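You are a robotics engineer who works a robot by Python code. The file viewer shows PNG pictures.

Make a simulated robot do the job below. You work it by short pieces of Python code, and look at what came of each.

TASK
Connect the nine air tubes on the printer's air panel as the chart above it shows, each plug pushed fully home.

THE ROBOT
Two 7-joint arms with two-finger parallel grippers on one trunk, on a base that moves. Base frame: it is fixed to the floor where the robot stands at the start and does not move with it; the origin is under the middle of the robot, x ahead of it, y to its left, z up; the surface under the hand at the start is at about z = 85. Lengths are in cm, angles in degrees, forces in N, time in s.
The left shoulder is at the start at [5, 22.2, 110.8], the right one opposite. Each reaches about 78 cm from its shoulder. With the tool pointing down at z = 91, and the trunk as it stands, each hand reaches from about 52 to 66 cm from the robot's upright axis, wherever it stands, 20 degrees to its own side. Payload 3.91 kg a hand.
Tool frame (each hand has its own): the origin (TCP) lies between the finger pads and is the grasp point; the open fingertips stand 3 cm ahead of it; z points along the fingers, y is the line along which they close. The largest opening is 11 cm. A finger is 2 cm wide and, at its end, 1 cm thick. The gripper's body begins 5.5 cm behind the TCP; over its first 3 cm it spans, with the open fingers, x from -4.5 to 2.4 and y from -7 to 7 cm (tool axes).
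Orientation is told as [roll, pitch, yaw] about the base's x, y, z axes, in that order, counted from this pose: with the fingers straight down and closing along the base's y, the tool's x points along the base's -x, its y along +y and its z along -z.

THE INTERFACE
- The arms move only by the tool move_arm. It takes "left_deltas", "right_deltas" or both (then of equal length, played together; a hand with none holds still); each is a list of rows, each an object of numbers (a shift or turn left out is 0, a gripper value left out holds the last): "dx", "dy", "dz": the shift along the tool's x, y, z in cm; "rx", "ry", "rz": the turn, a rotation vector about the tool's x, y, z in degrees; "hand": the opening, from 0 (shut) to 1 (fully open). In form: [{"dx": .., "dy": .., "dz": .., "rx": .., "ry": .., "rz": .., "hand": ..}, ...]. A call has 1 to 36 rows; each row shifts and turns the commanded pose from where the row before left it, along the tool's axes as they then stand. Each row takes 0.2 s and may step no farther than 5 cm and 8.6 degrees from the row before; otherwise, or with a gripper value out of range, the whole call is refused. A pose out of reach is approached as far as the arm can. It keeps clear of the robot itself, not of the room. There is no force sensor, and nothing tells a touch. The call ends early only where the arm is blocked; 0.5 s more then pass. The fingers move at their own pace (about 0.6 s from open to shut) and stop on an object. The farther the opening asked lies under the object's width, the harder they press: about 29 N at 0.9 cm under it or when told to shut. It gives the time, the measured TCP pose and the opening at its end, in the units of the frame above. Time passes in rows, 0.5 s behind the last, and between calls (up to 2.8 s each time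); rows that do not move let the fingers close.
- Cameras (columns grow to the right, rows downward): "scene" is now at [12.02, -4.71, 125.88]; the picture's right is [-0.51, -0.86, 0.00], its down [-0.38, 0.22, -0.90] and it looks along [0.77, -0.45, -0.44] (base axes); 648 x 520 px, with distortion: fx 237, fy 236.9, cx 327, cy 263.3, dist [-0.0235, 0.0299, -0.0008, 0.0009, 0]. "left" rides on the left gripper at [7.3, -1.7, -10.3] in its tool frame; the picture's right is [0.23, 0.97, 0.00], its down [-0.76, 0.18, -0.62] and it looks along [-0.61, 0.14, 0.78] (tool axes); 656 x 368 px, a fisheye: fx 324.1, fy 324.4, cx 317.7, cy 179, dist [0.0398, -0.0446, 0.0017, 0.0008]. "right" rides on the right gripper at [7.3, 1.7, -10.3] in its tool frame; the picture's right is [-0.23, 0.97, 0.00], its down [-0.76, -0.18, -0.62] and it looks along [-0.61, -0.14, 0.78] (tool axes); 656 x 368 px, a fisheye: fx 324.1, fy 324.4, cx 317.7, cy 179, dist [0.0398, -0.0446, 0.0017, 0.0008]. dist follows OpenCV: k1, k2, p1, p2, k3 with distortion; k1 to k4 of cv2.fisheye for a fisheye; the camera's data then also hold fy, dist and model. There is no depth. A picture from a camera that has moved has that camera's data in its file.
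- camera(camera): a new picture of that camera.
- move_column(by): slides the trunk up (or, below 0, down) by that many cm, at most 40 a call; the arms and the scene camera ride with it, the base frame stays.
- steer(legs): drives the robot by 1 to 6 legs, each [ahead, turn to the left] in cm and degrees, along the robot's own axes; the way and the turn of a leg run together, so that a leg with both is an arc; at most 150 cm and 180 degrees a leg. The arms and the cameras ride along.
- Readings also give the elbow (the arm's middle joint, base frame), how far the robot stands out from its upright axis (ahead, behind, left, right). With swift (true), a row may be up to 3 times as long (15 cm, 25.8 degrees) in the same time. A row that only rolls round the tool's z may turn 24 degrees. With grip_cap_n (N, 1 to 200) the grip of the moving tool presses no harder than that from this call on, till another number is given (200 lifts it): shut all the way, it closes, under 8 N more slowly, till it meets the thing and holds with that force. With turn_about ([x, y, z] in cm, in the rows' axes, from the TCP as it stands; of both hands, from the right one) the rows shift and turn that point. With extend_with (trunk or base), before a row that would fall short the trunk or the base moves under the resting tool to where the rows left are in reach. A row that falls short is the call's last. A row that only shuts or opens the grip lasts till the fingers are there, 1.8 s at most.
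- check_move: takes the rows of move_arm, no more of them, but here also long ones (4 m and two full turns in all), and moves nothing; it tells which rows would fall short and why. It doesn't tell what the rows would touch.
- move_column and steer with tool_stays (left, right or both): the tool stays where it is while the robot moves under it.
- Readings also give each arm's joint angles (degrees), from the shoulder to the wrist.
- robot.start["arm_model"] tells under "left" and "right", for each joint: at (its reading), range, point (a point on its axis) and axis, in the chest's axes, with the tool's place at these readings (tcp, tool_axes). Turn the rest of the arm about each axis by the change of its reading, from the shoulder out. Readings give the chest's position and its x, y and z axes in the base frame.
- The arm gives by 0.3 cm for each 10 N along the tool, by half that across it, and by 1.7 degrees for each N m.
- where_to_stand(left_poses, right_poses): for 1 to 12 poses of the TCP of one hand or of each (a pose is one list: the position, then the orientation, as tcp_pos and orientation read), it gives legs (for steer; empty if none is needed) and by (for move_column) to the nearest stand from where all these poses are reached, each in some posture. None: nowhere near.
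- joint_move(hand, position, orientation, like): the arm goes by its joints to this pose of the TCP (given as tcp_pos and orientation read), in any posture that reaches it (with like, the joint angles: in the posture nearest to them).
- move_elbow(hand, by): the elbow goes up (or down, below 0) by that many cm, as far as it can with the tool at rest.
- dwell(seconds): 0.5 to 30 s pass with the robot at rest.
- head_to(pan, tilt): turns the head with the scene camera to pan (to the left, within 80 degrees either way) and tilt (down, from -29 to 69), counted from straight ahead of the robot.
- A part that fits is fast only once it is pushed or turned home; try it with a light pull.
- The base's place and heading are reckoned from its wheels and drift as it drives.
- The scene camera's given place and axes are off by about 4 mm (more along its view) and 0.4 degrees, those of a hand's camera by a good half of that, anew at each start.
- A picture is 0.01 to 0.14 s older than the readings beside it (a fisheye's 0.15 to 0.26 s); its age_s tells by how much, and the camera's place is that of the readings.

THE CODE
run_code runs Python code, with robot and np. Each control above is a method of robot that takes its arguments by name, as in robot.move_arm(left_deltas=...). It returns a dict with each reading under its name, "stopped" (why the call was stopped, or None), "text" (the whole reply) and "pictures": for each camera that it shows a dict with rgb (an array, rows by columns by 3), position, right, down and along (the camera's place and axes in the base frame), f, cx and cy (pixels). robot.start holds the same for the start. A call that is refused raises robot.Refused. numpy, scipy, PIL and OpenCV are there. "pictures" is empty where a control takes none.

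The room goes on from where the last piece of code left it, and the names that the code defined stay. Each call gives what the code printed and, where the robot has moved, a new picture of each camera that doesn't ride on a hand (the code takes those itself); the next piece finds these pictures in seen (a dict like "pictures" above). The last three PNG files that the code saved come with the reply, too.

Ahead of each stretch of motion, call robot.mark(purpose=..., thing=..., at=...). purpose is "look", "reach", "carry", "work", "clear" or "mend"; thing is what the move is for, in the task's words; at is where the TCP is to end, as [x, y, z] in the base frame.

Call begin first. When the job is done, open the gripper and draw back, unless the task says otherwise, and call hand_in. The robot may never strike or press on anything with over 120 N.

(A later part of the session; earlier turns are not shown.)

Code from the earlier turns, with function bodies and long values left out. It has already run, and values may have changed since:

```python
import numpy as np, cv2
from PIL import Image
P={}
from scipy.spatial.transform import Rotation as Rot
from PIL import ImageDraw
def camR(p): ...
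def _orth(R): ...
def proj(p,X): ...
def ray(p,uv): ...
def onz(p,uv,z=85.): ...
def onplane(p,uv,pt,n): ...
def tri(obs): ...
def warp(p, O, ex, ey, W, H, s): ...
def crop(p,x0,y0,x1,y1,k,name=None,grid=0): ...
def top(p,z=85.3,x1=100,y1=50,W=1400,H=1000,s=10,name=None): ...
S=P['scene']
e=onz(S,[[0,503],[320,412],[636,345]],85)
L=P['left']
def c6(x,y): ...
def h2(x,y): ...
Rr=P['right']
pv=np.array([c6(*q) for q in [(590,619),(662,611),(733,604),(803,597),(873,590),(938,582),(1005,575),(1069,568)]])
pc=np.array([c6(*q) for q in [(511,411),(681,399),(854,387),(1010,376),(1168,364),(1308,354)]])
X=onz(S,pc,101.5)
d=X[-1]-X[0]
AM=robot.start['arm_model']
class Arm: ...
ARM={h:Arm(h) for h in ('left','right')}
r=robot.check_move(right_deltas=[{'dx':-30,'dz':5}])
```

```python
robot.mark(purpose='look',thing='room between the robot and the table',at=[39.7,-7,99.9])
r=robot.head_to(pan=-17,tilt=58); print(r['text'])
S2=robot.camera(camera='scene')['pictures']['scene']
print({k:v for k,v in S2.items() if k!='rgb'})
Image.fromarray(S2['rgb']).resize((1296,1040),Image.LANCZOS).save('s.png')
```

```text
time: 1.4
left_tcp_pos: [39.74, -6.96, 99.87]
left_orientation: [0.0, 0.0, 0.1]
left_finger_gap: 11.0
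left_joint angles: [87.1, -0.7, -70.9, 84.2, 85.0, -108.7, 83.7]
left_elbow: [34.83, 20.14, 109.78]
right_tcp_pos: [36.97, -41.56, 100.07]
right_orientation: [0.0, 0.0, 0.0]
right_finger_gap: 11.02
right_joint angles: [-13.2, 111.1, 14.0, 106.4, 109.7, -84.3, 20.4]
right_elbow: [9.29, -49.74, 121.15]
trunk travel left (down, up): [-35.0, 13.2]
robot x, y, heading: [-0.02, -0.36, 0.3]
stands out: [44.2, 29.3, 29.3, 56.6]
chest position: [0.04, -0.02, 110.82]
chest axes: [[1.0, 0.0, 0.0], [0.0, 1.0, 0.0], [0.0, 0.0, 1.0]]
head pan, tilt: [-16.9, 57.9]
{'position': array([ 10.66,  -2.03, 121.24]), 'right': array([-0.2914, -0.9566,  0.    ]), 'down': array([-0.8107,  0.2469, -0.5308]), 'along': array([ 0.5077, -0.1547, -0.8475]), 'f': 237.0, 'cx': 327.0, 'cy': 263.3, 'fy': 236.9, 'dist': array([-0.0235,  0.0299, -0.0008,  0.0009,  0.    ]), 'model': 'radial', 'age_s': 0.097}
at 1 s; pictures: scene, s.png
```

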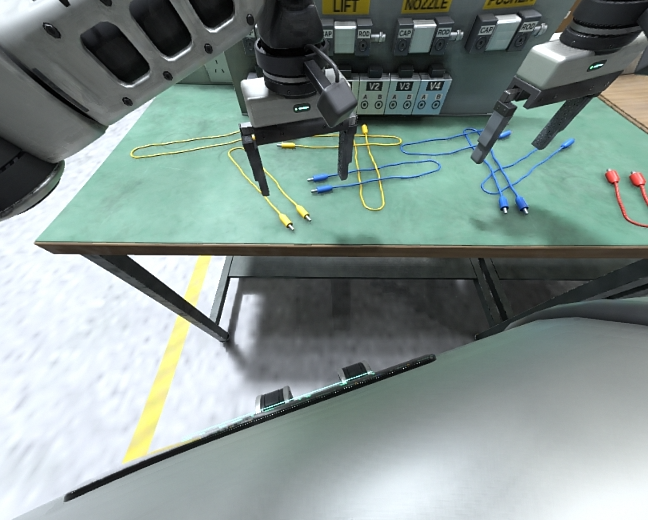

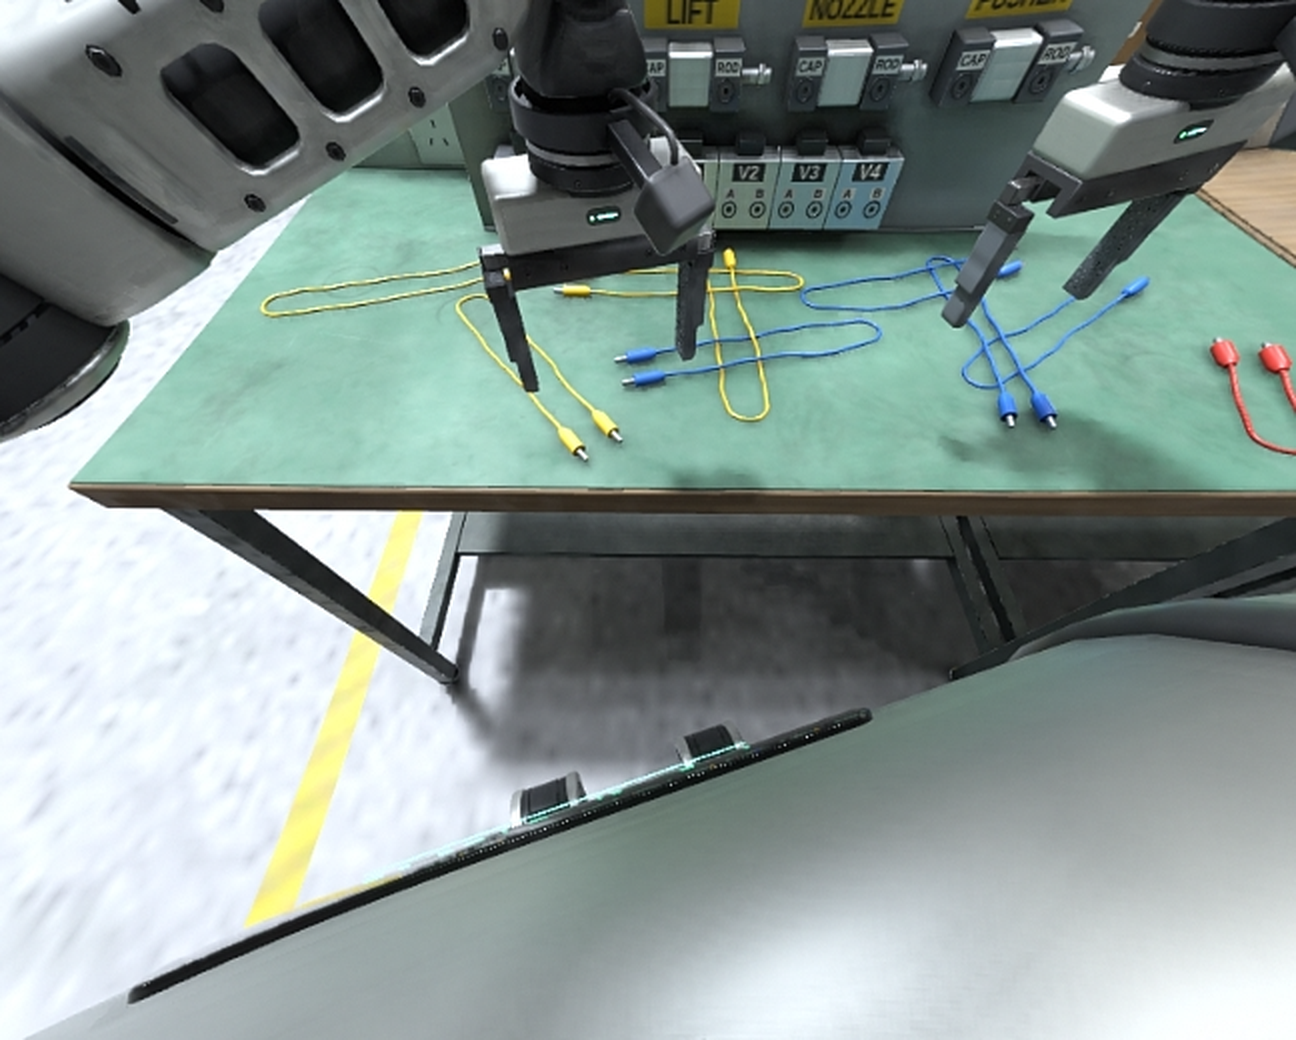

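```python
PH=np.radians(-17.25)
def Rz(a): return Rot.from_euler('z',a,degrees=True).as_matrix()
RT=Rz(-17.25)   # table->base
def T2B(p): return np.asarray(p,float)@RT.T
def B2T(p): return np.asarray(p,float)@RT
def toolR(yaw,th,flip=False):
    a=np.array([np.cos(np.radians(yaw)),np.sin(np.radians(yaw)),0]); up=np.array([0,0,1.]); t=np.radians(th)
    z=a*np.sin(t)-up*np.cos(t); x=-(a*np.cos(t)+up*np.sin(t))
    if flip: x=-x
    return np.stack([x,np.cross(z,x),z],1)
# analytic-ish search over the elbow swivel by multi-start IK
rng=np.random.default_rng(0)
def seeds(h):
    s=1 if h=='left' else -1
    out=[]
    for q1,q2,q3 in [(20,60,20),(50,30,30),(0,100,10),(70,10,50),(30,90,0)]:
        for q5,q6 in [(-90,-80),(0,-60),(0,60),(90,80),(90,-80),(-90,80)]:
            out.append([q1,q2,-s*q3,70,q5,q6,0])
    return out
def best(h,p,R,stand,nseed=None):
    u,v,hd,z=stand
    Rc=Rz(hd); pc=Rc.T@(np.asarray(p)-[u,v,z]); Rl=Rc.T@R
    A=ARM[h]; w=pc-19*Rl[:,2]; d=np.linalg.norm(w-A.pt[1]*[1,1,0])
    return d
plugs0={'Y1':(43.5,7.5,214),'B1':(53.6,2.5,107),'Y2':(76,-7,5),'Y3':(73,23.7,-76),'Y4':(70.4,12.6,87),'B2':(69,-56.5,-51),'B3':(47,-36.5,177),'B4':(75,-45.5,-53),'R':(54.5,-62,-18)}
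ports0={'P':(80,3,90.5),'V1A':(80,-1,90.5),'V2A':(80,-8.5,90.5),'V3A':(80,-16,90.5),'V4B':(80,-27.3,90.5),'GC':(81,19.5,101.5),'GR':(81,11,101.5),'LC':(81,2,101.5),'LR':(81,-6.4,101.5),'NC':(81,-15.4,101.5),'NR':(81,-24,101.5),'PC':(81,-33,101.5),'PR':(81,-41.2,101.5)}
for stand in [(17,-12,0,116),(19,-12,0,116),(19,-12,0,121)]:
    print(stand)
    for n,(u,v,y) in plugs0.items():
        R=toolR(y,30); p=np.array([u,v,86.3])-2.7*R[:,2]
        print(' ',n,[round(best(h,p,R,stand),1) for h in ARM],end=';')
    print()
    for n,pp in ports0.items():
        R=toolR(0,30); p=np.array(pp)-[1.7,0,0]-2.7*R[:,2]
        print(' ',n,[round(best(h,p,R,stand),1) for h in ARM],end=';')
    print()
def topT(p,z=85.8,u1=95,v1=50,W=1400,H=700,s=10,name=None,grid=10):
    im=Image.fromarray(warp(p,T2B([u1,v1,z]),T2B([0,-1,0]),T2B([-1,0,0]),W,H,s)); d=ImageDraw.Draw(im)
    if grid:
        for y in np.arange(np.floor(v1/grid)*grid,v1-W/s,-grid):
            for x in np.arange(np.floor(u1/grid)*grid,u1-H/s,-grid):
                cx,cy=(v1-y)*s,(u1-x)*s; d.line([(cx-3,cy),(cx+3,cy)],fill=(255,0,255)); d.line([(cx,cy-3),(cx,cy+3)],fill=(255,0,255))
            d.text(((v1-y)*s+2,2),'%g'%y,fill=(255,0,0))
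        for x in np.arange(np.floor(u1/grid)*grid,u1-H/s,-grid): d.text((2,(u1-x)*s-5),'%g'%x,fill=(255,0,0))
    if name: im.save(name)
    return im
topT(S2,name='t.png')
print(B2T(onz(S2,[[35,243],[330,245],[640,246]],85.5)))
```

```text
(17, -12, 0, 116)
  Y1 [np.float64(32.6), np.float64(57.7)];  B1 [np.float64(40.7), np.float64(45.0)];  Y2 [np.float64(48.1), np.float64(51.7)];  Y3 [np.float64(55.1), np.float64(84.5)];  Y4 [np.float64(49.8), np.float64(60.8)];  B2 [np.float64(71.6), np.float64(43.9)];  B3 [np.float64(60.3), np.float64(37.6)];  B4 [np.float64(67.0), np.float64(47.8)];  R [np.float64(73.2), np.float64(34.8)];
  P [np.float64(46.5), np.float64(59.1)];  V1A [np.float64(47.3), np.float64(56.7)];  V2A [np.float64(49.6), np.float64(52.7)];  V3A [np.float64(52.9), np.float64(49.4)];  V4B [np.float64(59.3), np.float64(46.5)];  GC [np.float64(47.6), np.float64(71.1)];  GR [np.float64(46.7), np.float64(65.0)];  LC [np.float64(47.4), np.float64(59.1)];  LR [np.float64(49.5), np.float64(54.3)];  NC [np.float64(53.2), np.float64(50.3)];  NR [np.float64(57.9), np.float64(47.8)];  PC [np.float64(63.6), np.float64(46.7)];  PR [np.float64(69.4), np.float64(47.2)];
(19, -12, 0, 116)
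  Y1 [np.float64(30.7), np.float64(56.7)];  B1 [np.float64(39.0), np.float64(43.4)];  Y2 [np.float64(46.3), np.float64(50.1)];  Y3 [np.float64(53.3), np.float64(83.4)];  Y4 [np.float64(47.9), np.float64(59.3)];  B2 [np.float64(70.5), np.float64(42.0)];  B3 [np.float64(59.2), np.float64(35.7)];  B4 [np.float64(65.7), np.float64(45.9)];  R [np.float64(72.6), np.float64(33.5)];
  P [np.float64(44.6), np.float64(57.6)];  V1A [np.float64(45.4), np.float64(55.1)];  V2A [np.float64(47.8), np.float64(50.9)];  V3A [np.float64(51.2), np.float64(47.6)];  V4B [np.float64(57.8), np.float64(44.5)];  GC [np.float64(45.6), np.float64(69.9)];  GR [np.float64(44.7), np.float64(63.6)];  LC [np.float64(45.4), np.float64(57.5)];  LR [np.float64(47.6), np.float64(52.6)];  NC [np.float64(51.5), np.float64(48.5)];  NR [np.float64(56.3), np.float64(45.8)];  PC [np.float64(62.1), np.float64(44.7)];  PR [np.float64(68.1), np.float64(45.2)];
(19, -12, 0, 121)
  Y1 [np.float64(32.8), np.float64(57.9)];  B1 [np.float64(40.7), np.float64(45.0)];  Y2 [np.float64(47.7), np.float64(51.4)];  Y3 [np.float64(54.6), np.float64(84.2)];  Y4 [np.float64(49.2), np.float64(60.4)];  B2 [np.float64(71.5), np.float64(43.6)];  B3 [np.float64(60.3), np.float64(37.5)];  B4 [np.float64(66.7), np.float64(47.3)];  R [np.float64(73.5), np.float64(35.5)];
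  P [np.float64(45.6), np.float64(58.4)];  V1A [np.float64(46.4), np.float64(55.9)];  V2A [np.float64(48.7), np.float64(51.8)];  V3A [np.float64(52.1), np.float64(48.5)];  V4B [np.float64(58.6), np.float64(45.5)];  GC [np.float64(45.4), np.float64(69.7)];  GR [np.float64(44.5), np.float64(63.4)];  LC [np.float64(45.2), np.float64(57.3)];  LR [np.float64(47.5), np.float64(52.4)];  NC [np.float64(51.3), np.float64(48.3)];  NR [np.float64(56.1), np.float64(45.6)];  PC [np.float64(62.0), np.float64(44.5)];  PR [np.float64(68.0), np.float64(45.0)];
[[ 37.19598174  54.77342915  85.5       ]
 [ 37.20780154   0.80303158  85.5       ]
 [ 37.04852424 -54.44241756  85.5       ]]
at 1 s; pictures: t.png
```

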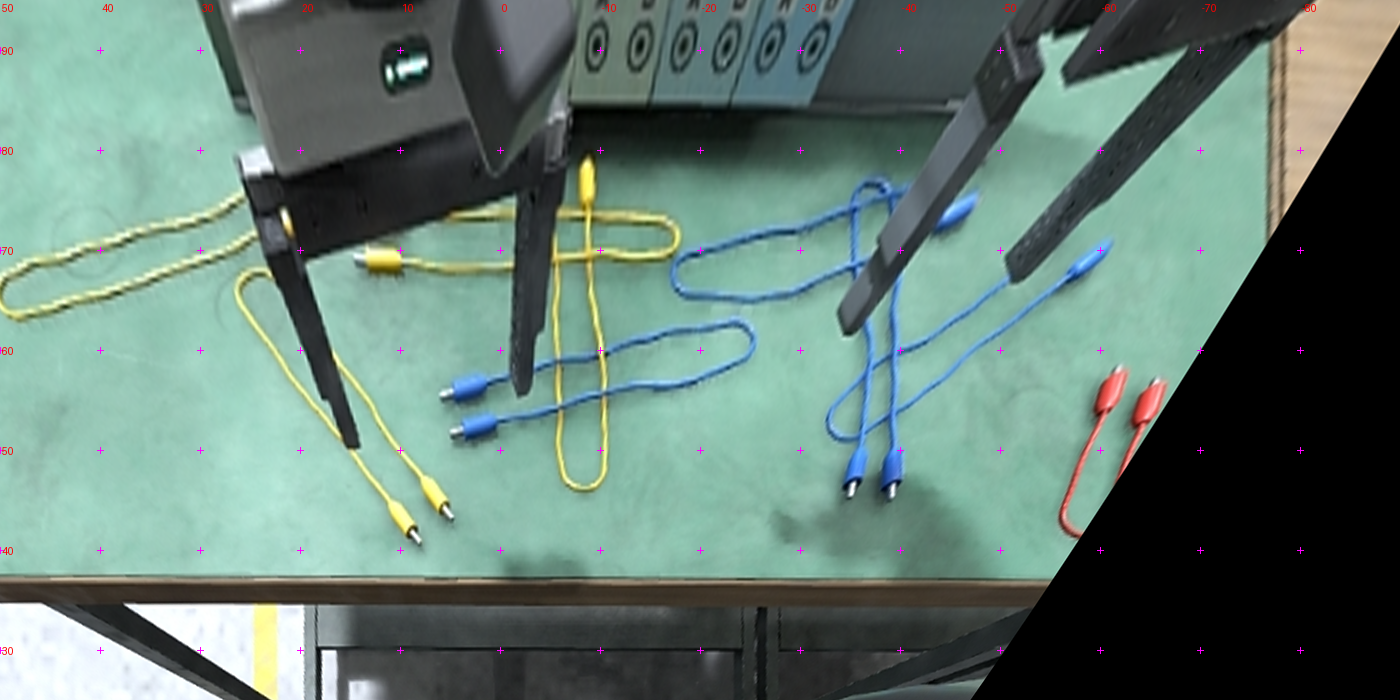

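```python
def rx(a): 
    c,s=np.cos(a),np.sin(a); return np.array([[1,0,0],[0,c,-s],[0,s,c]])
def ry(a): 
    c,s=np.cos(a),np.sin(a); return np.array([[c,0,s],[0,1,0],[-s,0,c]])
def rz(a): 
    c,s=np.cos(a),np.sin(a); return np.array([[c,-s,0],[s,c,0],[0,0,1]])
from scipy.optimize import brentq
def allik(h,pc,Rl,n=72):
    # all postures over the elbow swivel; returns list of (swivel,q,elbow)
    sg=1 if h=='left' else -1
    Sh=np.array([5,22.22*sg,0]); w=pc-19*Rl[:,2]; d=np.linalg.norm(w-Sh)
    e0=np.array([2,0,-29.8]); f0=np.array([-2,0,-28.8])
    wl=lambda q4: e0+ry(-q4)@f0
    if d>np.linalg.norm(wl(np.radians(9))) or d<np.linalg.norm(wl(np.radians(144))): return []
    q4=brentq(lambda q: np.linalg.norm(wl(q))-d,np.radians(9),np.radians(144))
    a=wl(q4)/d; b=(w-Sh)/d
    R0=Rot.align_vectors([b],[a])[0].as_matrix()
    out=[]
    for ph in np.linspace(0,2*np.pi,n,endpoint=False):
        R3=Rot.from_rotvec(b*ph).as_matrix()@R0
        a1,a2,a3=Rot.from_matrix(R3).as_euler('YXZ',degrees=True)
        Rw=(R3@ry(-q4)).T@Rl@np.diag([-1,1,-1])
        b1,b2,b3=Rot.from_matrix(Rw).as_euler('ZYZ',degrees=True)
        wr=lambda x:(x+180)%360-180
        for (c1,c2,c3) in [(a1,a2,a3),(wr(a1+180),wr(180-a2),wr(a3+180))]:
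            for (d1,d2,d3) in [(b1,b2,b3),(wr(b1+180),-b2,wr(b3+180))]:
                q=np.array([-c1,sg*c2,sg*c3,np.degrees(q4),sg*d1,-sg*d2,sg*d3])
                m=np.minimum(q-ARM[h].rng[:,0],ARM[h].rng[:,1]-q).min()
                if m>0: out.append((m,q,Sh+R3@e0))
    return out
for h in ARM:
    p,R=ARM[h].fk(ARM[h].q0); o=allik(h,p,R,360); o.sort(key=lambda t:np.abs(t[1]-ARM[h].q0).max()); print(o[0],ARM[h].q0)
import warnings; warnings.filterwarnings('ignore')
def marg(h,p,R,stand):
    u,v,hd,z=stand; Rc=Rz(hd); sg=1 if h=='left' else -1
    o=[t for t in allik(h,Rc.T@(np.asarray(p)-[u,v,z]),Rc.T@R,48) if t[2][1]*sg>14 and t[2][2]+z>97 and t[1][1]<147]
    return int(max([t[0] for t in o])) if o else -1
for stand in [(18,-6,0,119),(18,-9,0,119),(18,-9,0,112),(18,-9,15,119),(18,-9,-15,119)]:
    print(stand)
    for n,(u,v,y) in plugs0.items():
        R=toolR(y,30); p=np.array([u,v,86.3])-2.7*R[:,2]
        print(' ',n,[marg(h,p,R,stand) for h in ARM],end=';')
    print()
    ports0['V3B']=(80,-19.7,90.5); ports0['V2B']=(80,-12.2,90.5)
    for n,pp in ports0.items():
        R=toolR(0,30); p=np.array(pp)-[1.7,0,0]-2.7*R[:,2]
        print(' ',n,[marg(h,p,R,stand) for h in ARM],end=';')
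    print()
```

```text
(np.float64(6.16021140950383), array([  86.95055   ,   -0.77404804,  -70.75895386,   84.28471944,
         84.80614137, -108.83978859,   83.7379295 ]), array([34.76467623, 19.92931483, -0.92564037])) [  87.1    -0.74  -70.94   84.19   84.96 -108.66   83.67]
(np.float64(0.17513972118760535), array([  80.74017371,  -16.43587149,   63.97724729,  106.45350807,
         92.33405228, -114.82486028,   92.52460978]), array([ 33.85290242, -15.51212748,  -3.81503189])) [-13.17 111.06  13.99 106.4  109.7  -84.25  20.38]
(18, -6, 0, 119)
  Y1 [23, -1];  B1 [25, 41];  Y2 [28, 35];  Y3 [51, -1];  Y4 [26, -1];  B2 [-1, 50];  B3 [-1, 27];  B4 [-1, 42];  R [-1, 40];
  P [46, 12];  V1A [39, 20];  V2A [25, 35];  V3A [-1, 47];  V4B [-1, 53];  GC [47, -1];  GR [45, -1];  LC [43, 14];  LR [29, 31];  NC [11, 44];  NR [-1, 46];  PC [-1, 48];  PR [-1, 50];  V3B [-1, 50];  V2B [18, 41];
(18, -9, 0, 119)
  Y1 [23, -1];  B1 [23, 35];  Y2 [33, 29];  Y3 [49, -1];  Y4 [27, -1];  B2 [-1, 46];  B3 [-1, 27];  B4 [-1, 43];  R [-1, 35];
  P [49, -1];  V1A [44, 14];  V2A [31, 29];  V3A [16, 42];  V4B [-1, 50];  GC [50, -1];  GR [48, -1];  LC [45, -1];  LR [35, 25];  NC [18, 41];  NR [-1, 44];  PC [-1, 46];  PR [-1, 48];  V3B [-1, 48];  V2B [24, 36];
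(18, -9, 0, 112)
  Y1 [18, -1];  B1 [25, 36];  Y2 [35, 31];  Y3 [44, -1];  Y4 [24, -1];  B2 [-1, 39];  B3 [-1, 21];  B4 [-1, 37];  R [-1, 30];
  P [46, -1];  V1A [45, 15];  V2A [32, 30];  V3A [18, 43];  V4B [-1, 49];  GC [44, -1];  GR [42, -1];  LC [41, -1];  LR [34, 24];  NC [16, 40];  NR [-1, 43];  PC [-1, 45];  PR [-1, 45];  V3B [-1, 47];  V2B [25, 37];
(18, -9, 15, 119)
  Y1 [36, 12];  B1 [16, 36];  Y2 [-1, 44];  Y3 [-1, -1];  Y4 [17, 29];  B2 [-1, 44];  B3 [-1, 25];  B4 [-1, 42];  R [-1, 30];
  P [26, 31];  V1A [20, 38];  V2A [-1, 44];  V3A [-1, 46];  V4B [-1, 42];  GC [45, -1];  GR [37, 11];  LC [24, 33];  LR [-1, 40];  NC [-1, 39];  NR [-1, 40];  PC [-1, 42];  PR [-1, 46];  V3B [-1, 45];  V2B [-1, 43];
(18, -9, -15, 119)
  Y1 [12, -1];  B1 [25, 17];  Y2 [42, -1];  Y3 [54, -1];  Y4 [25, -1];  B2 [-1, 48];  B3 [-1, 28];  B4 [-1, 41];  R [-1, 43];
  P [44, -1];  V1A [47, -1];  V2A [43, -1];  V3A [40, 18];  V4B [16, 35];  GC [44, -1];  GR [41, -1];  LC [42, -1];  LR [41, -1];  NC [40, 17];  NR [25, 30];  PC [-1, 41];  PR [-1, 48];  V3B [33, 24];  V2B [44, 11];
at 1 s; pictures: none, as the robot has not moved
```

```python
import inspect
def allik(h,pc,Rl,n=72):
    sg=1 if h=='left' else -1
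    Sh=np.array([5,22.22*sg,0]); w=pc-19*Rl[:,2]; d=np.linalg.norm(w-Sh)
    e0=np.array([2,0,-29.8]); f0=np.array([-2,0,-28.8])
    wl=lambda q4: e0+ry(-q4)@f0
    if d>np.linalg.norm(wl(np.radians(9))) or d<np.linalg.norm(wl(np.radians(144))): return []
    q4=brentq(lambda q: np.linalg.norm(wl(q))-d,np.radians(9),np.radians(144))
    a=wl(q4)/d; b=(w-Sh)/d
    R0=Rot.align_vectors([b],[a])[0].as_matrix()
    ph=np.linspace(0,2*np.pi,n,endpoint=False)
    R3=Rot.from_rotvec(b[None]*ph[:,None]).as_matrix()@R0
    A=Rot.from_matrix(R3).as_euler('YXZ',degrees=True)
    Rw=np.transpose(R3@ry(-q4),(0,2,1))@Rl@np.diag([-1,1,-1])
    B=Rot.from_matrix(Rw).as_euler('ZYZ',degrees=True)
    wr=lambda x:(x+180)%360-180
    out=[]; El=Sh+R3@e0
    for C in [A,wr(A*[1,-1,1]+180)]:
        for D in [B,wr(B*[1,-1,1]+[180,0,180])]:
            Q=np.stack([-C[:,0],sg*C[:,1],sg*C[:,2],np.full(n,np.degrees(q4)),sg*D[:,0],-D[:,1],sg*D[:,2]],1)
            m=np.minimum(Q-ARM[h].rng[:,0],ARM[h].rng[:,1]-Q).min(1)
            out+=[(m[i],Q[i],El[i]) for i in np.nonzero(m>0)[0]]
    return out
for h in ARM:
    p,R=ARM[h].fk(ARM[h].q0); o=allik(h,p,R,360); o.sort(key=lambda t:np.abs(t[1]-ARM[h].q0).max()); print(o[0][1].round(1),ARM[h].q0)
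def mp(h,n,stand):
    if n in plugs0:
        u,v,y=plugs0[n]; R=toolR(y,30); p=np.array([u,v,86.3])-2.7*R[:,2]
    else:
        R=toolR(0,30); p=np.array(ports0[n])-[2.2,0,0]-2.7*R[:,2]
    return marg(h,p,R,stand)
need=[('left',n) for n in ['Y3','Y1','V2B','LR','GC','GR','B1','Y2']]+[('right',n) for n in ['Y4','Y1','Y2','B1','B2','B3','B4','R','P','V1A','LC','PR']]
for v in (-2,-5,-8):
    for hd in (0,5,10,15):
        print(v,hd,' '.join('%s%s:%d'%(h[0],n,mp(h,n,(18,v,hd,118))) for h,n in need))
```

```text
[  87.    -0.8  -70.8   84.3   84.8 -108.8   83.7] [  87.1    -0.74  -70.94   84.19   84.96 -108.66   83.67]
[-13.  111.3  13.7 106.5 109.9 -84.   20.4] [-13.17 111.06  13.99 106.4  109.7  -84.25  20.38]
-2 0 lY3:52 lY1:24 lV2B:-1 lLR:22 lGC:47 lGR:46 lB1:21 lY2:20 rY4:18 rY1:-1 rY2:42 rB1:41 rB2:53 rB3:26 rB4:46 rR:46 rP:21 rV1A:29 rLC:23 rPR:51
-2 5 lY3:51 lY1:28 lV2B:-1 lLR:14 lGC:47 lGR:44 lB1:16 lY2:12 rY4:27 rY1:14 rY2:48 rB1:36 rB2:52 rB3:23 rB4:45 rR:39 rP:29 rV1A:37 rLC:31 rPR:48
-2 10 lY3:49 lY1:33 lV2B:-1 lLR:-1 lGC:47 lGR:36 lB1:12 lY2:-1 rY4:36 rY1:20 rY2:48 rB1:31 rB2:55 rB3:24 rB4:44 rR:34 rP:37 rV1A:43 rLC:39 rPR:50
-2 15 lY3:37 lY1:37 lV2B:-1 lLR:-1 lGC:39 lGR:28 lB1:-1 lY2:-1 rY4:44 rY1:25 rY2:45 rB1:27 rB2:53 rB3:29 rB4:46 rR:33 rP:41 rV1A:44 rLC:40 rPR:46
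-5 0 lY3:51 lY1:23 lV2B:17 lLR:28 lGC:45 lGR:43 lB1:25 lY2:26 rY4:11 rY1:-1 rY2:37 rB1:43 rB2:51 rB3:26 rB4:43 rR:42 rP:15 rV1A:23 rLC:17 rPR:50
-5 5 lY3:49 lY1:27 lV2B:-1 lLR:20 lGC:49 lGR:47 lB1:20 lY2:18 rY4:21 rY1:-1 rY2:44 rB1:39 rB2:52 rB3:24 rB4:43 rR:38 rP:23 rV1A:31 rLC:25 rPR:48
-5 10 lY3:44 lY1:31 lV2B:-1 lLR:11 lGC:48 lGR:41 lB1:15 lY2:10 rY4:30 rY1:14 rY2:46 rB1:35 rB2:51 rB3:26 rB4:43 rR:35 rP:31 rV1A:39 rLC:33 rPR:47
-5 15 lY3:31 lY1:36 lV2B:-1 lLR:-1 lGC:43 lGR:32 lB1:11 lY2:-1 rY4:38 rY1:20 rY2:46 rB1:30 rB2:49 rB3:27 rB4:42 rR:33 rP:39 rV1A:42 rLC:38 rPR:44
-8 0 lY3:49 lY1:22 lV2B:23 lLR:34 lGC:48 lGR:46 lB1:24 lY2:32 rY4:-1 rY1:-1 rY2:32 rB1:37 rB2:47 rB3:26 rB4:42 rR:36 rP:-1 rV1A:17 rLC:-1 rPR:47
-8 5 lY3:47 lY1:26 lV2B:15 lLR:26 lGC:47 lGR:45 lB1:24 lY2:24 rY4:13 rY1:-1 rY2:39 rB1:43 rB2:48 rB3:29 rB4:40 rR:34 rP:17 rV1A:25 rLC:19 rPR:49
-8 10 lY3:38 lY1:31 lV2B:-1 lLR:17 lGC:50 lGR:44 lB1:20 lY2:16 rY4:23 rY1:-1 rY2:46 rB1:39 rB2:48 rB3:26 rB4:41 rR:33 rP:25 rV1A:33 rLC:27 rPR:44
-8 15 lY3:21 lY1:36 lV2B:-1 lLR:-1 lGC:46 lGR:36 lB1:15 lY2:-1 rY4:32 rY1:14 rY2:44 rB1:34 rB2:45 rB3:24 rB4:40 rR:32 rP:33 rV1A:40 rLC:35 rPR:46
at 1 s; pictures: none, as the robot has not moved
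```

```python
from scipy.optimize import fsolve
def sim(legs,s):
    u,v,h=s
    for d,t in legs:
        c=d*(np.sinc(t/360)); u+=c*np.cos(np.radians(h+t/2)); v+=c*np.sin(np.radians(h+t/2)); h+=t
    return np.array([u,v,h])
s0=[0.09,-0.35,17.55]
f=lambda x: sim([[1,x[0]],[x[1],x[2]]],s0)-[17.5,-5,2]
x=fsolve(f,[-45,18,30]); print(x)
legs=[[1,float(x[0])],[float(x[1]),float(x[2])]]
robot.mark(purpose='reach',thing='stand in front of the air panel',at=[52,-20,107])
r=robot.move_column(by=7); print(r['time'],r['stopped'])
r=robot.steer(legs=legs); print(r['text'])
r=robot.head_to(pan=-6,tilt=38); print(r['time'])
def shot(c):
    r=robot.camera(camera=c); p=r['pictures'][c]; return p
S3=shot('scene')
Image.fromarray(S3['rgb']).resize((1944,1560),Image.LANCZOS).save('s.png')
topT(S3,name='t.png')
```

```text
[-50.29081969  17.32467677  34.74081969]
2.8 None
time: 7.4
left_tcp_pos: [52.2, -26.6, 106.88]
left_orientation: [0.0, 0.1, -14.8]
left_finger_gap: 11.0
left_joint angles: [86.9, -0.8, -71.0, 84.2, 84.8, -108.6, 83.7]
left_elbow: [54.24, 0.75, 116.92]
right_tcp_pos: [40.83, -59.23, 106.97]
right_orientation: [0.0, 0.0, -14.8]
right_finger_gap: 11.02
right_joint angles: [-13.4, 110.9, 14.1, 106.5, 109.5, -84.2, 20.5]
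right_elbow: [12.1, -60.31, 128.04]
trunk travel left (down, up): [-42.0, 6.2]
robot x, y, heading: [15.71, -9.54, -14.7]
stands out: [44.3, 29.3, 29.3, 56.7]
chest position: [15.64, -9.53, 117.87]
chest axes: [[0.9666, -0.2562, -0.0002], [0.2562, 0.9666, -0.0001], [0.0002, 0.0001, 1.0]]
head pan, tilt: [-16.9, 58.0]
8.6
at 9 s; pictures: scene, s.png, t.png
```

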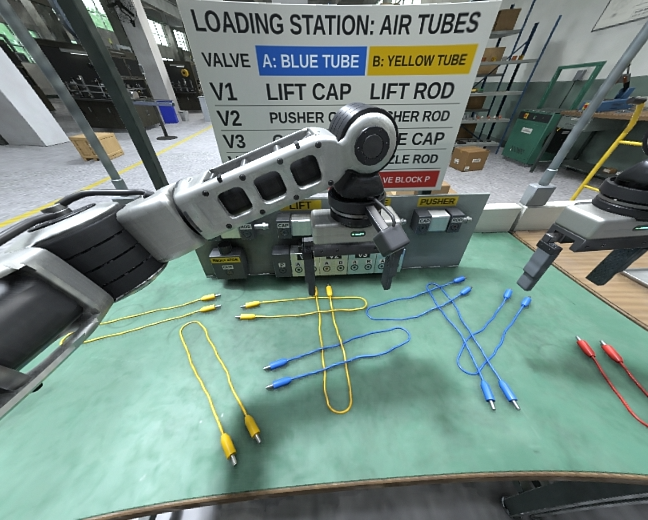

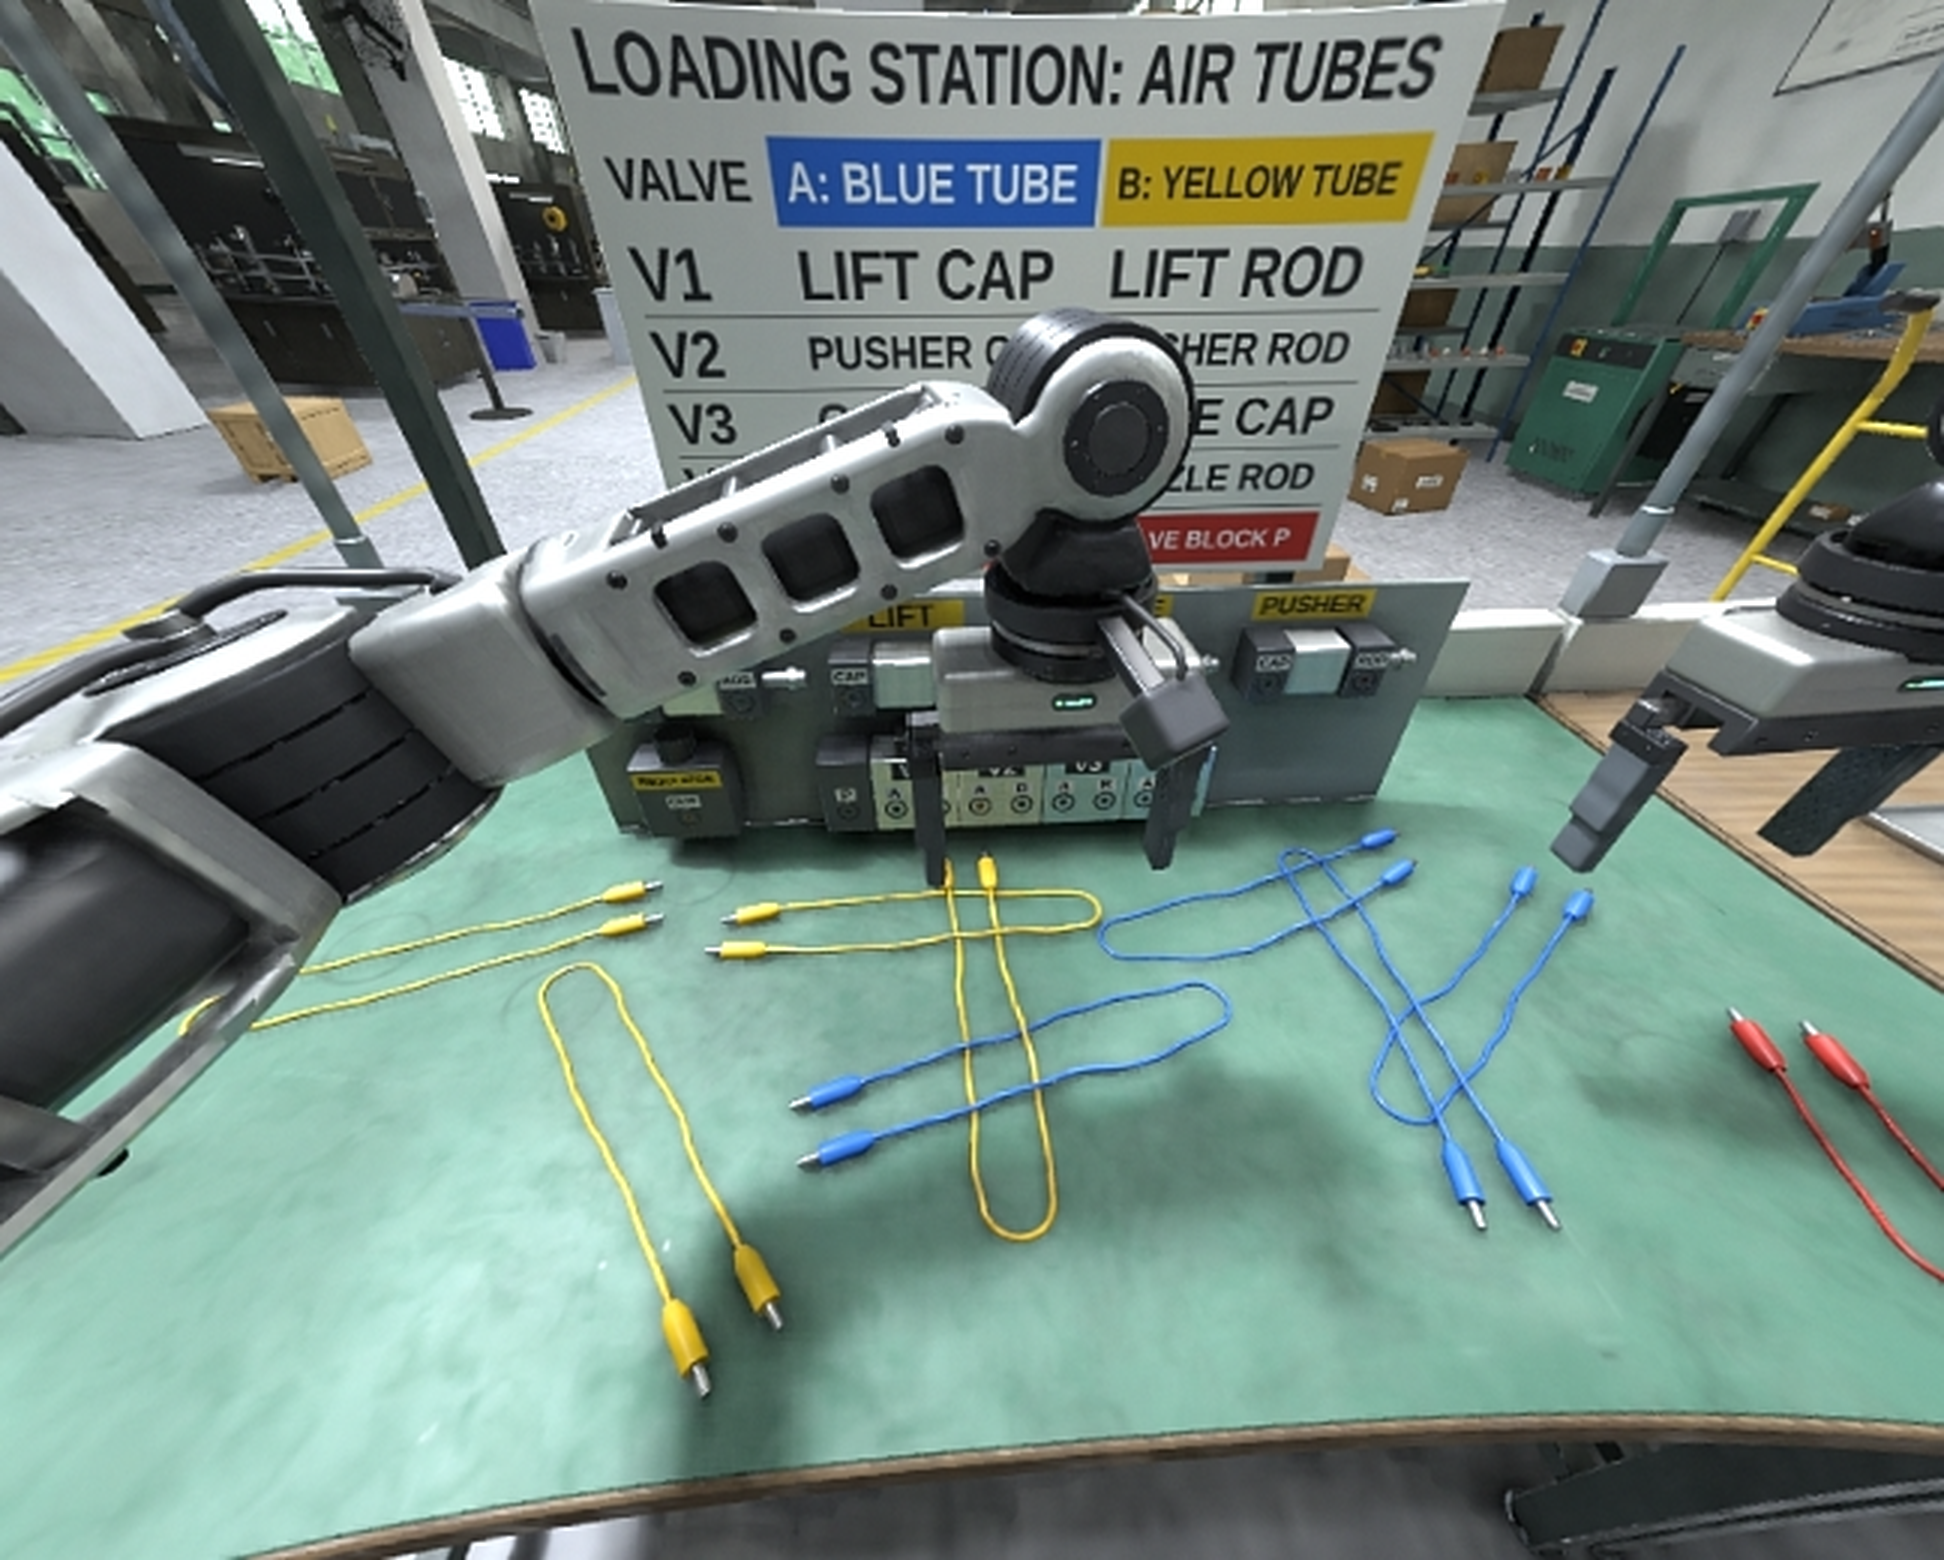

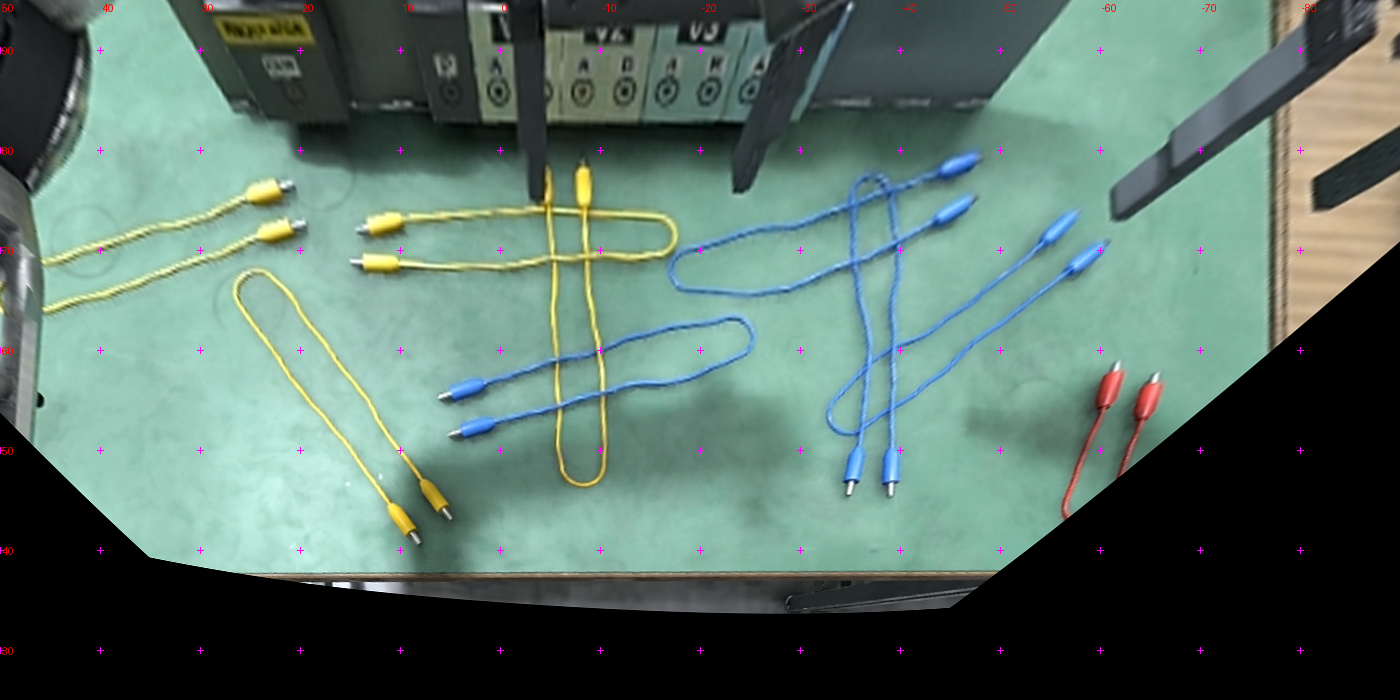

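```python
LOG=[]
def state():
    r=robot.camera(camera='scene'); return r
r=state(); print(r.keys())
L3=shot('left'); R3_=shot('right')
Image.fromarray(L3['rgb'][::-1,::-1]).resize((1312,736),Image.LANCZOS).save('l.png')
Image.fromarray(R3_['rgb'][::-1,::-1]).resize((1312,736),Image.LANCZOS).save('r.png')
crop(S3,195,185,495,310,6,'c.png',10)
```

```text
dict_keys(['stopped', 'text', 'taken', 'pictures'])
at 9 s; pictures: l.png, r.png, c.png
```

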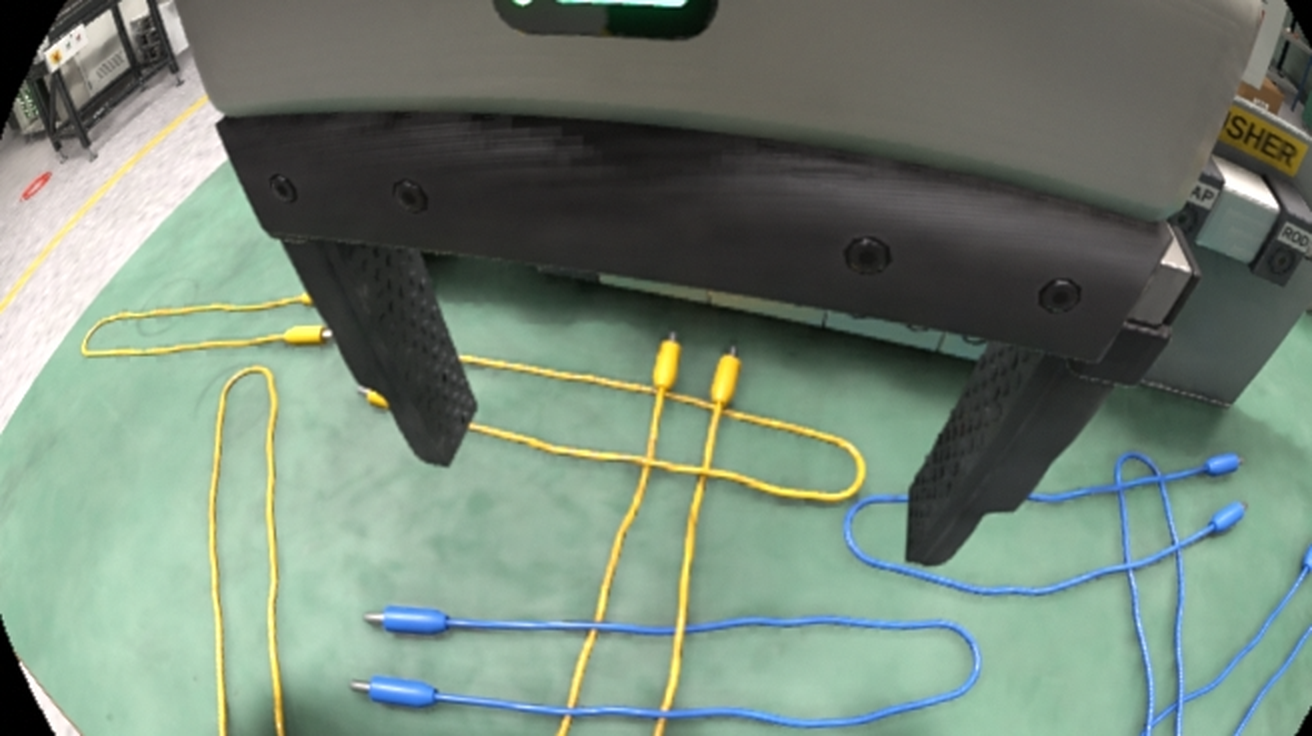

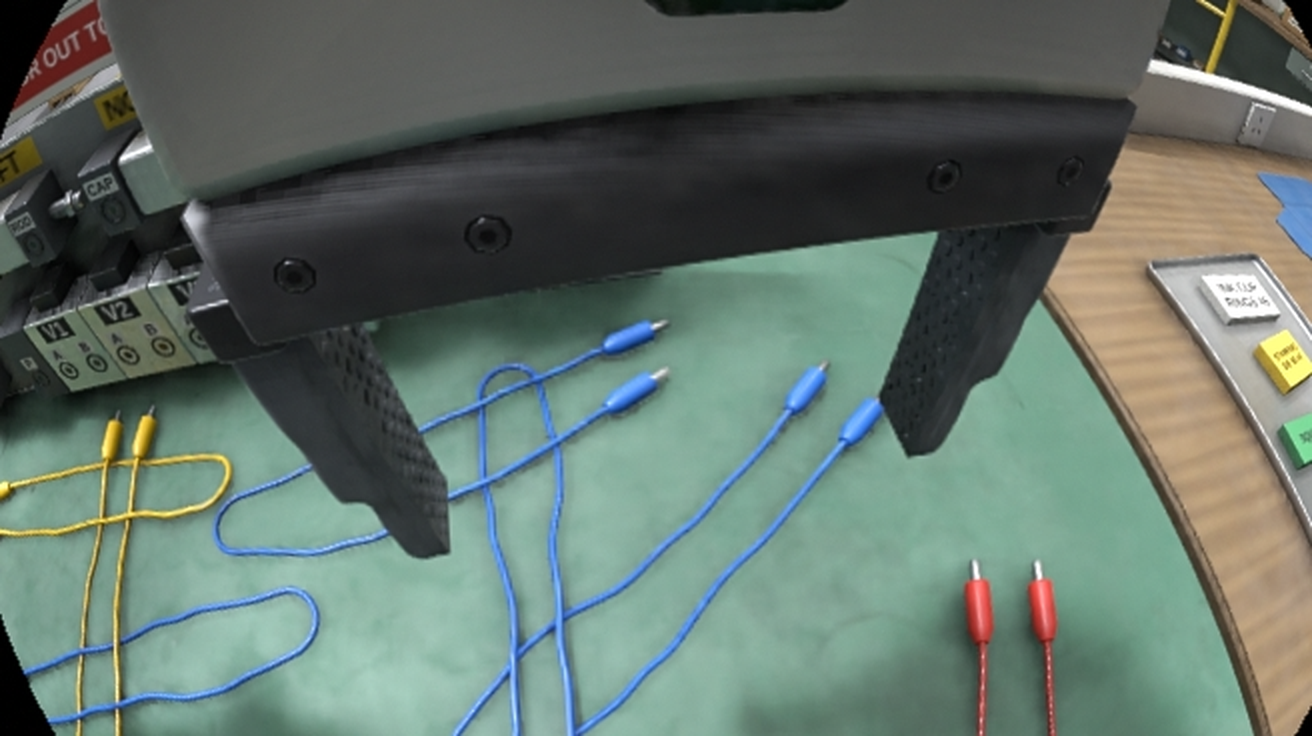

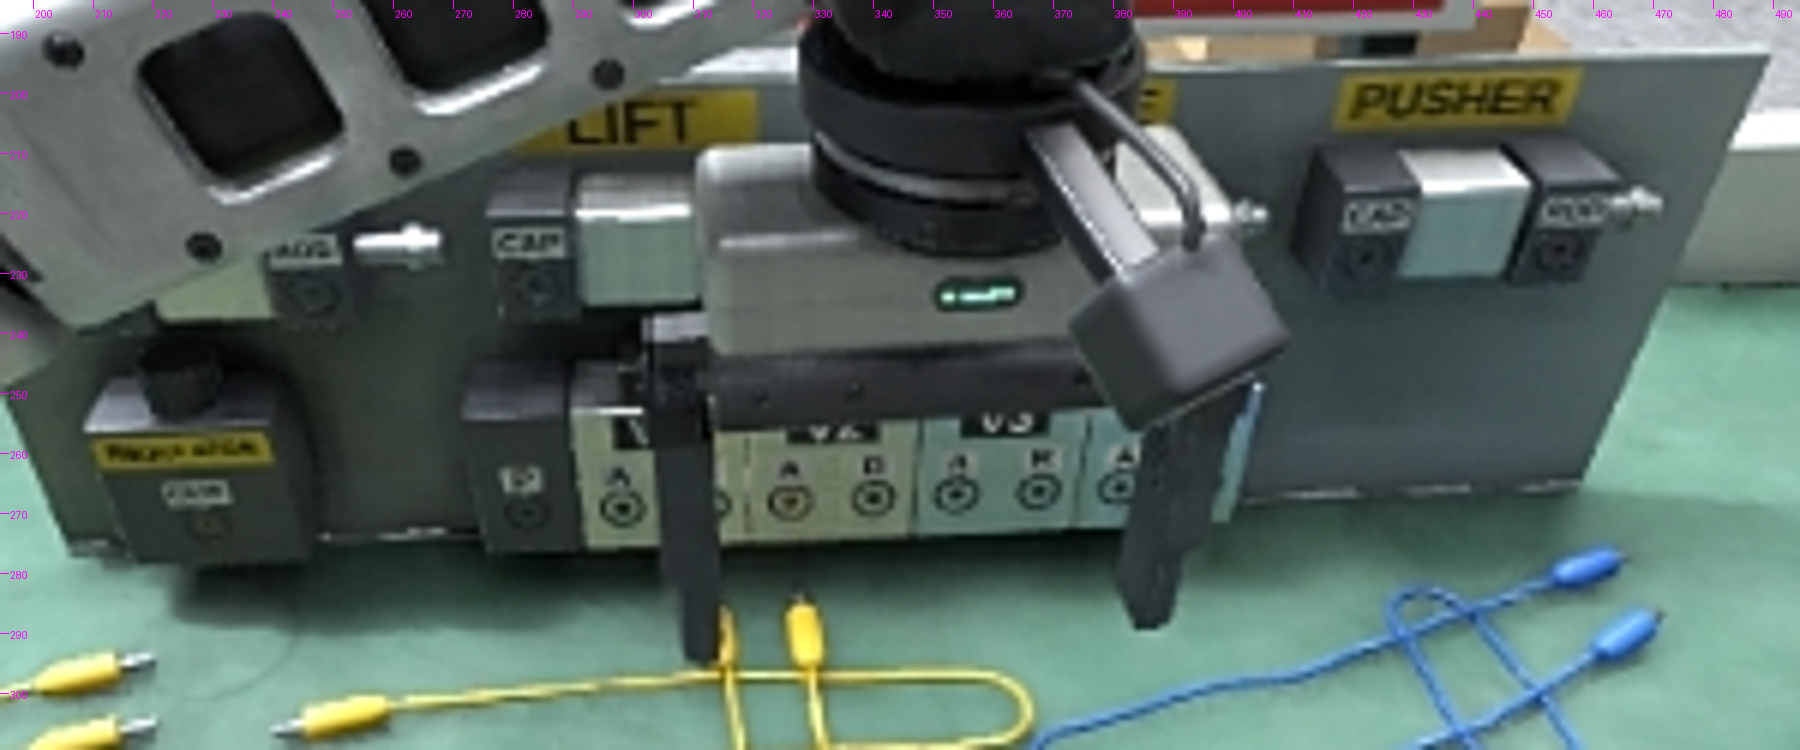

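```python
def c3(x,y): return np.array([195+x/6-.5,185+y/6-.5])
def f2(x,y): return np.array([655-(x/2-.5),367-(y/2-.5)])
for n,a,b in [('V1A',c3(622,508),f2(68,370)),('V2A',c3(790,501),f2(128,354)),('V2B',c3(874,497),f2(163,346)),('V3A',c3(957,494),f2(198,338))]:
    X,e=tri([(S3,a),(R3_,b)]); print(n,B2T(X).round(2),e)
X,e=tri([(S3,c3(1556,251)),(L3,f2(1279,262))]); print('PR',B2T(X).round(2),e)
X,e=tri([(S,c6(854,387)),(R3_,f2(116,212))]); print('NC',B2T(X).round(2),e)
X,e=tri([(S,c6(681,399)),(R3_,f2(33,241))]); print('LR',B2T(X).round(2),e)
X,e=tri([(S3,c3(1580,482)),(L3,f2(1230,404))]); print('corner',B2T(X).round(2),e)
for n,a,b,c in [('Y2a',c3(801,597),f2(733,348),f2(152,409)),('B4a',c3(1628,555),f2(1241,461),f2(667,324)),('B4b',c3(1664,613),f2(1245,508),f2(667,372))]:
    X,e=tri([(S3,a),(L3,b),(R3_,c)]); print(n,B2T(X).round(2),e)
def pose(r,h):
    p=np.array(r[h+'_tcp_pos'],float); o=r[h+'_orientation']
    R=Rot.from_euler('xyz',o,degrees=True).as_matrix()@np.diag([-1.,1,-1]); return p,R
LAST={'left_tcp_pos':[52.2,-26.6,106.88],'left_orientation':[0.0,0.1,-14.8],'right_tcp_pos':[40.83,-59.23,106.97],'right_orientation':[0,0,-14.8]}
MOUNT={}
for h,pic in (('left',L3),('right',R3_)):
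    p,R=pose(LAST,h); MOUNT[h]=(R.T@(pic['position']-p),R.T@_orth(camR(pic))); print(h,MOUNT[h][0].round(2),MOUNT[h][1].round(4))
    p,R=pose(robot.start,h); print(R.T@(P[h]['position']-p))
p,R=pose(LAST,'left')
for q in [(275,237),(1100,360)]:
    X=onplane(L3,f2(*q),p+R@[0,0,-5.5],R[:,2])[0]; print('rail',(R.T@(X-p)).round(2))
for q in [(218,120),(1165,225)]:
    X=onplane(L3,f2(*q),p+R@[2.4,0,0],R[:,0])[0]; print('rail top',(R.T@(X-p)).round(2))
crop(L3,290,10,400,200,6,'c.png',10)
im=crop(L3,60,60,480,270,3)
d=ImageDraw.Draw(im)
for sy in (1,-1):
    for x in (-1,1):
        for y in (5.5,6.5):
            pts=proj(L3,p+np.array([[x,sy*y,z] for z in (3,0)])@R.T); pts=(pts-[60,60]+.5)*3
            d.line([tuple(t) for t in pts],fill=(255,0,0))
im.save('c2.png')
```

```text
V1A [80.25 -0.3  90.11] [array([0.1, 0.9]), array([0.3, 1.5])]
V2A [80.35 -7.89 90.07] [array([0.1, 0.9]), array([0.3, 1.5])]
V2B [ 80.32 -11.72  90.09] [array([0.1, 1. ]), array([0.4, 1.8])]
V3A [ 80.   -15.46  90.36] [array([0.1, 0.9]), array([0.4, 1.7])]
PR [ 80.85 -40.17 101.46] [array([0.2, 1.2]), array([-0.2,  2.5])]
NC [ 80.   -15.08 101.89] [array([0.2, 0.9]), array([0.8, 2.1])]
LR [ 80.05  -6.3  102.12] [array([0.1, 0.4]), array([0.3, 0.8])]
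corner [ 82.97 -47.19  87.09] [array([-0.4,  0.9]), array([-1. ,  1.4])]
Y2a [78.28 -8.26 85.84] [array([0. , 1.3]), array([-0.7,  1.2]), array([0.5, 1.2])]
B4a [ 78.76 -48.14  85.69] [array([0.4, 1.5]), array([-0.4,  1.3]), array([0.7, 1.7])]
B4b [ 74.49 -47.37  85.9 ] [array([0.2, 1.8]), array([-1. ,  1.8]), array([0.8, 1.6])]
left [  7.22  -1.79 -10.37] [[ 2.273e-01 -7.603e-01 -6.085e-01]
 [ 9.738e-01  1.778e-01  1.416e-01]
 [ 5.000e-04 -6.248e-01  7.808e-01]]
[  7.30311302  -1.77725638 -10.47      ]
right [  7.33   1.54 -10.31] [[-0.2267 -0.762  -0.6066]
 [ 0.974  -0.1767 -0.142 ]
 [ 0.001  -0.623   0.7822]]
[  7.21   1.73 -10.28]
rail [ 2.27  5.09 -5.5 ]
rail [ 2.08 -5.57 -5.5 ]
rail top [ 2.4   5.01 -7.53]
rail top [ 2.4  -5.16 -7.63]
at 9 s; pictures: c.png, c2.png
```

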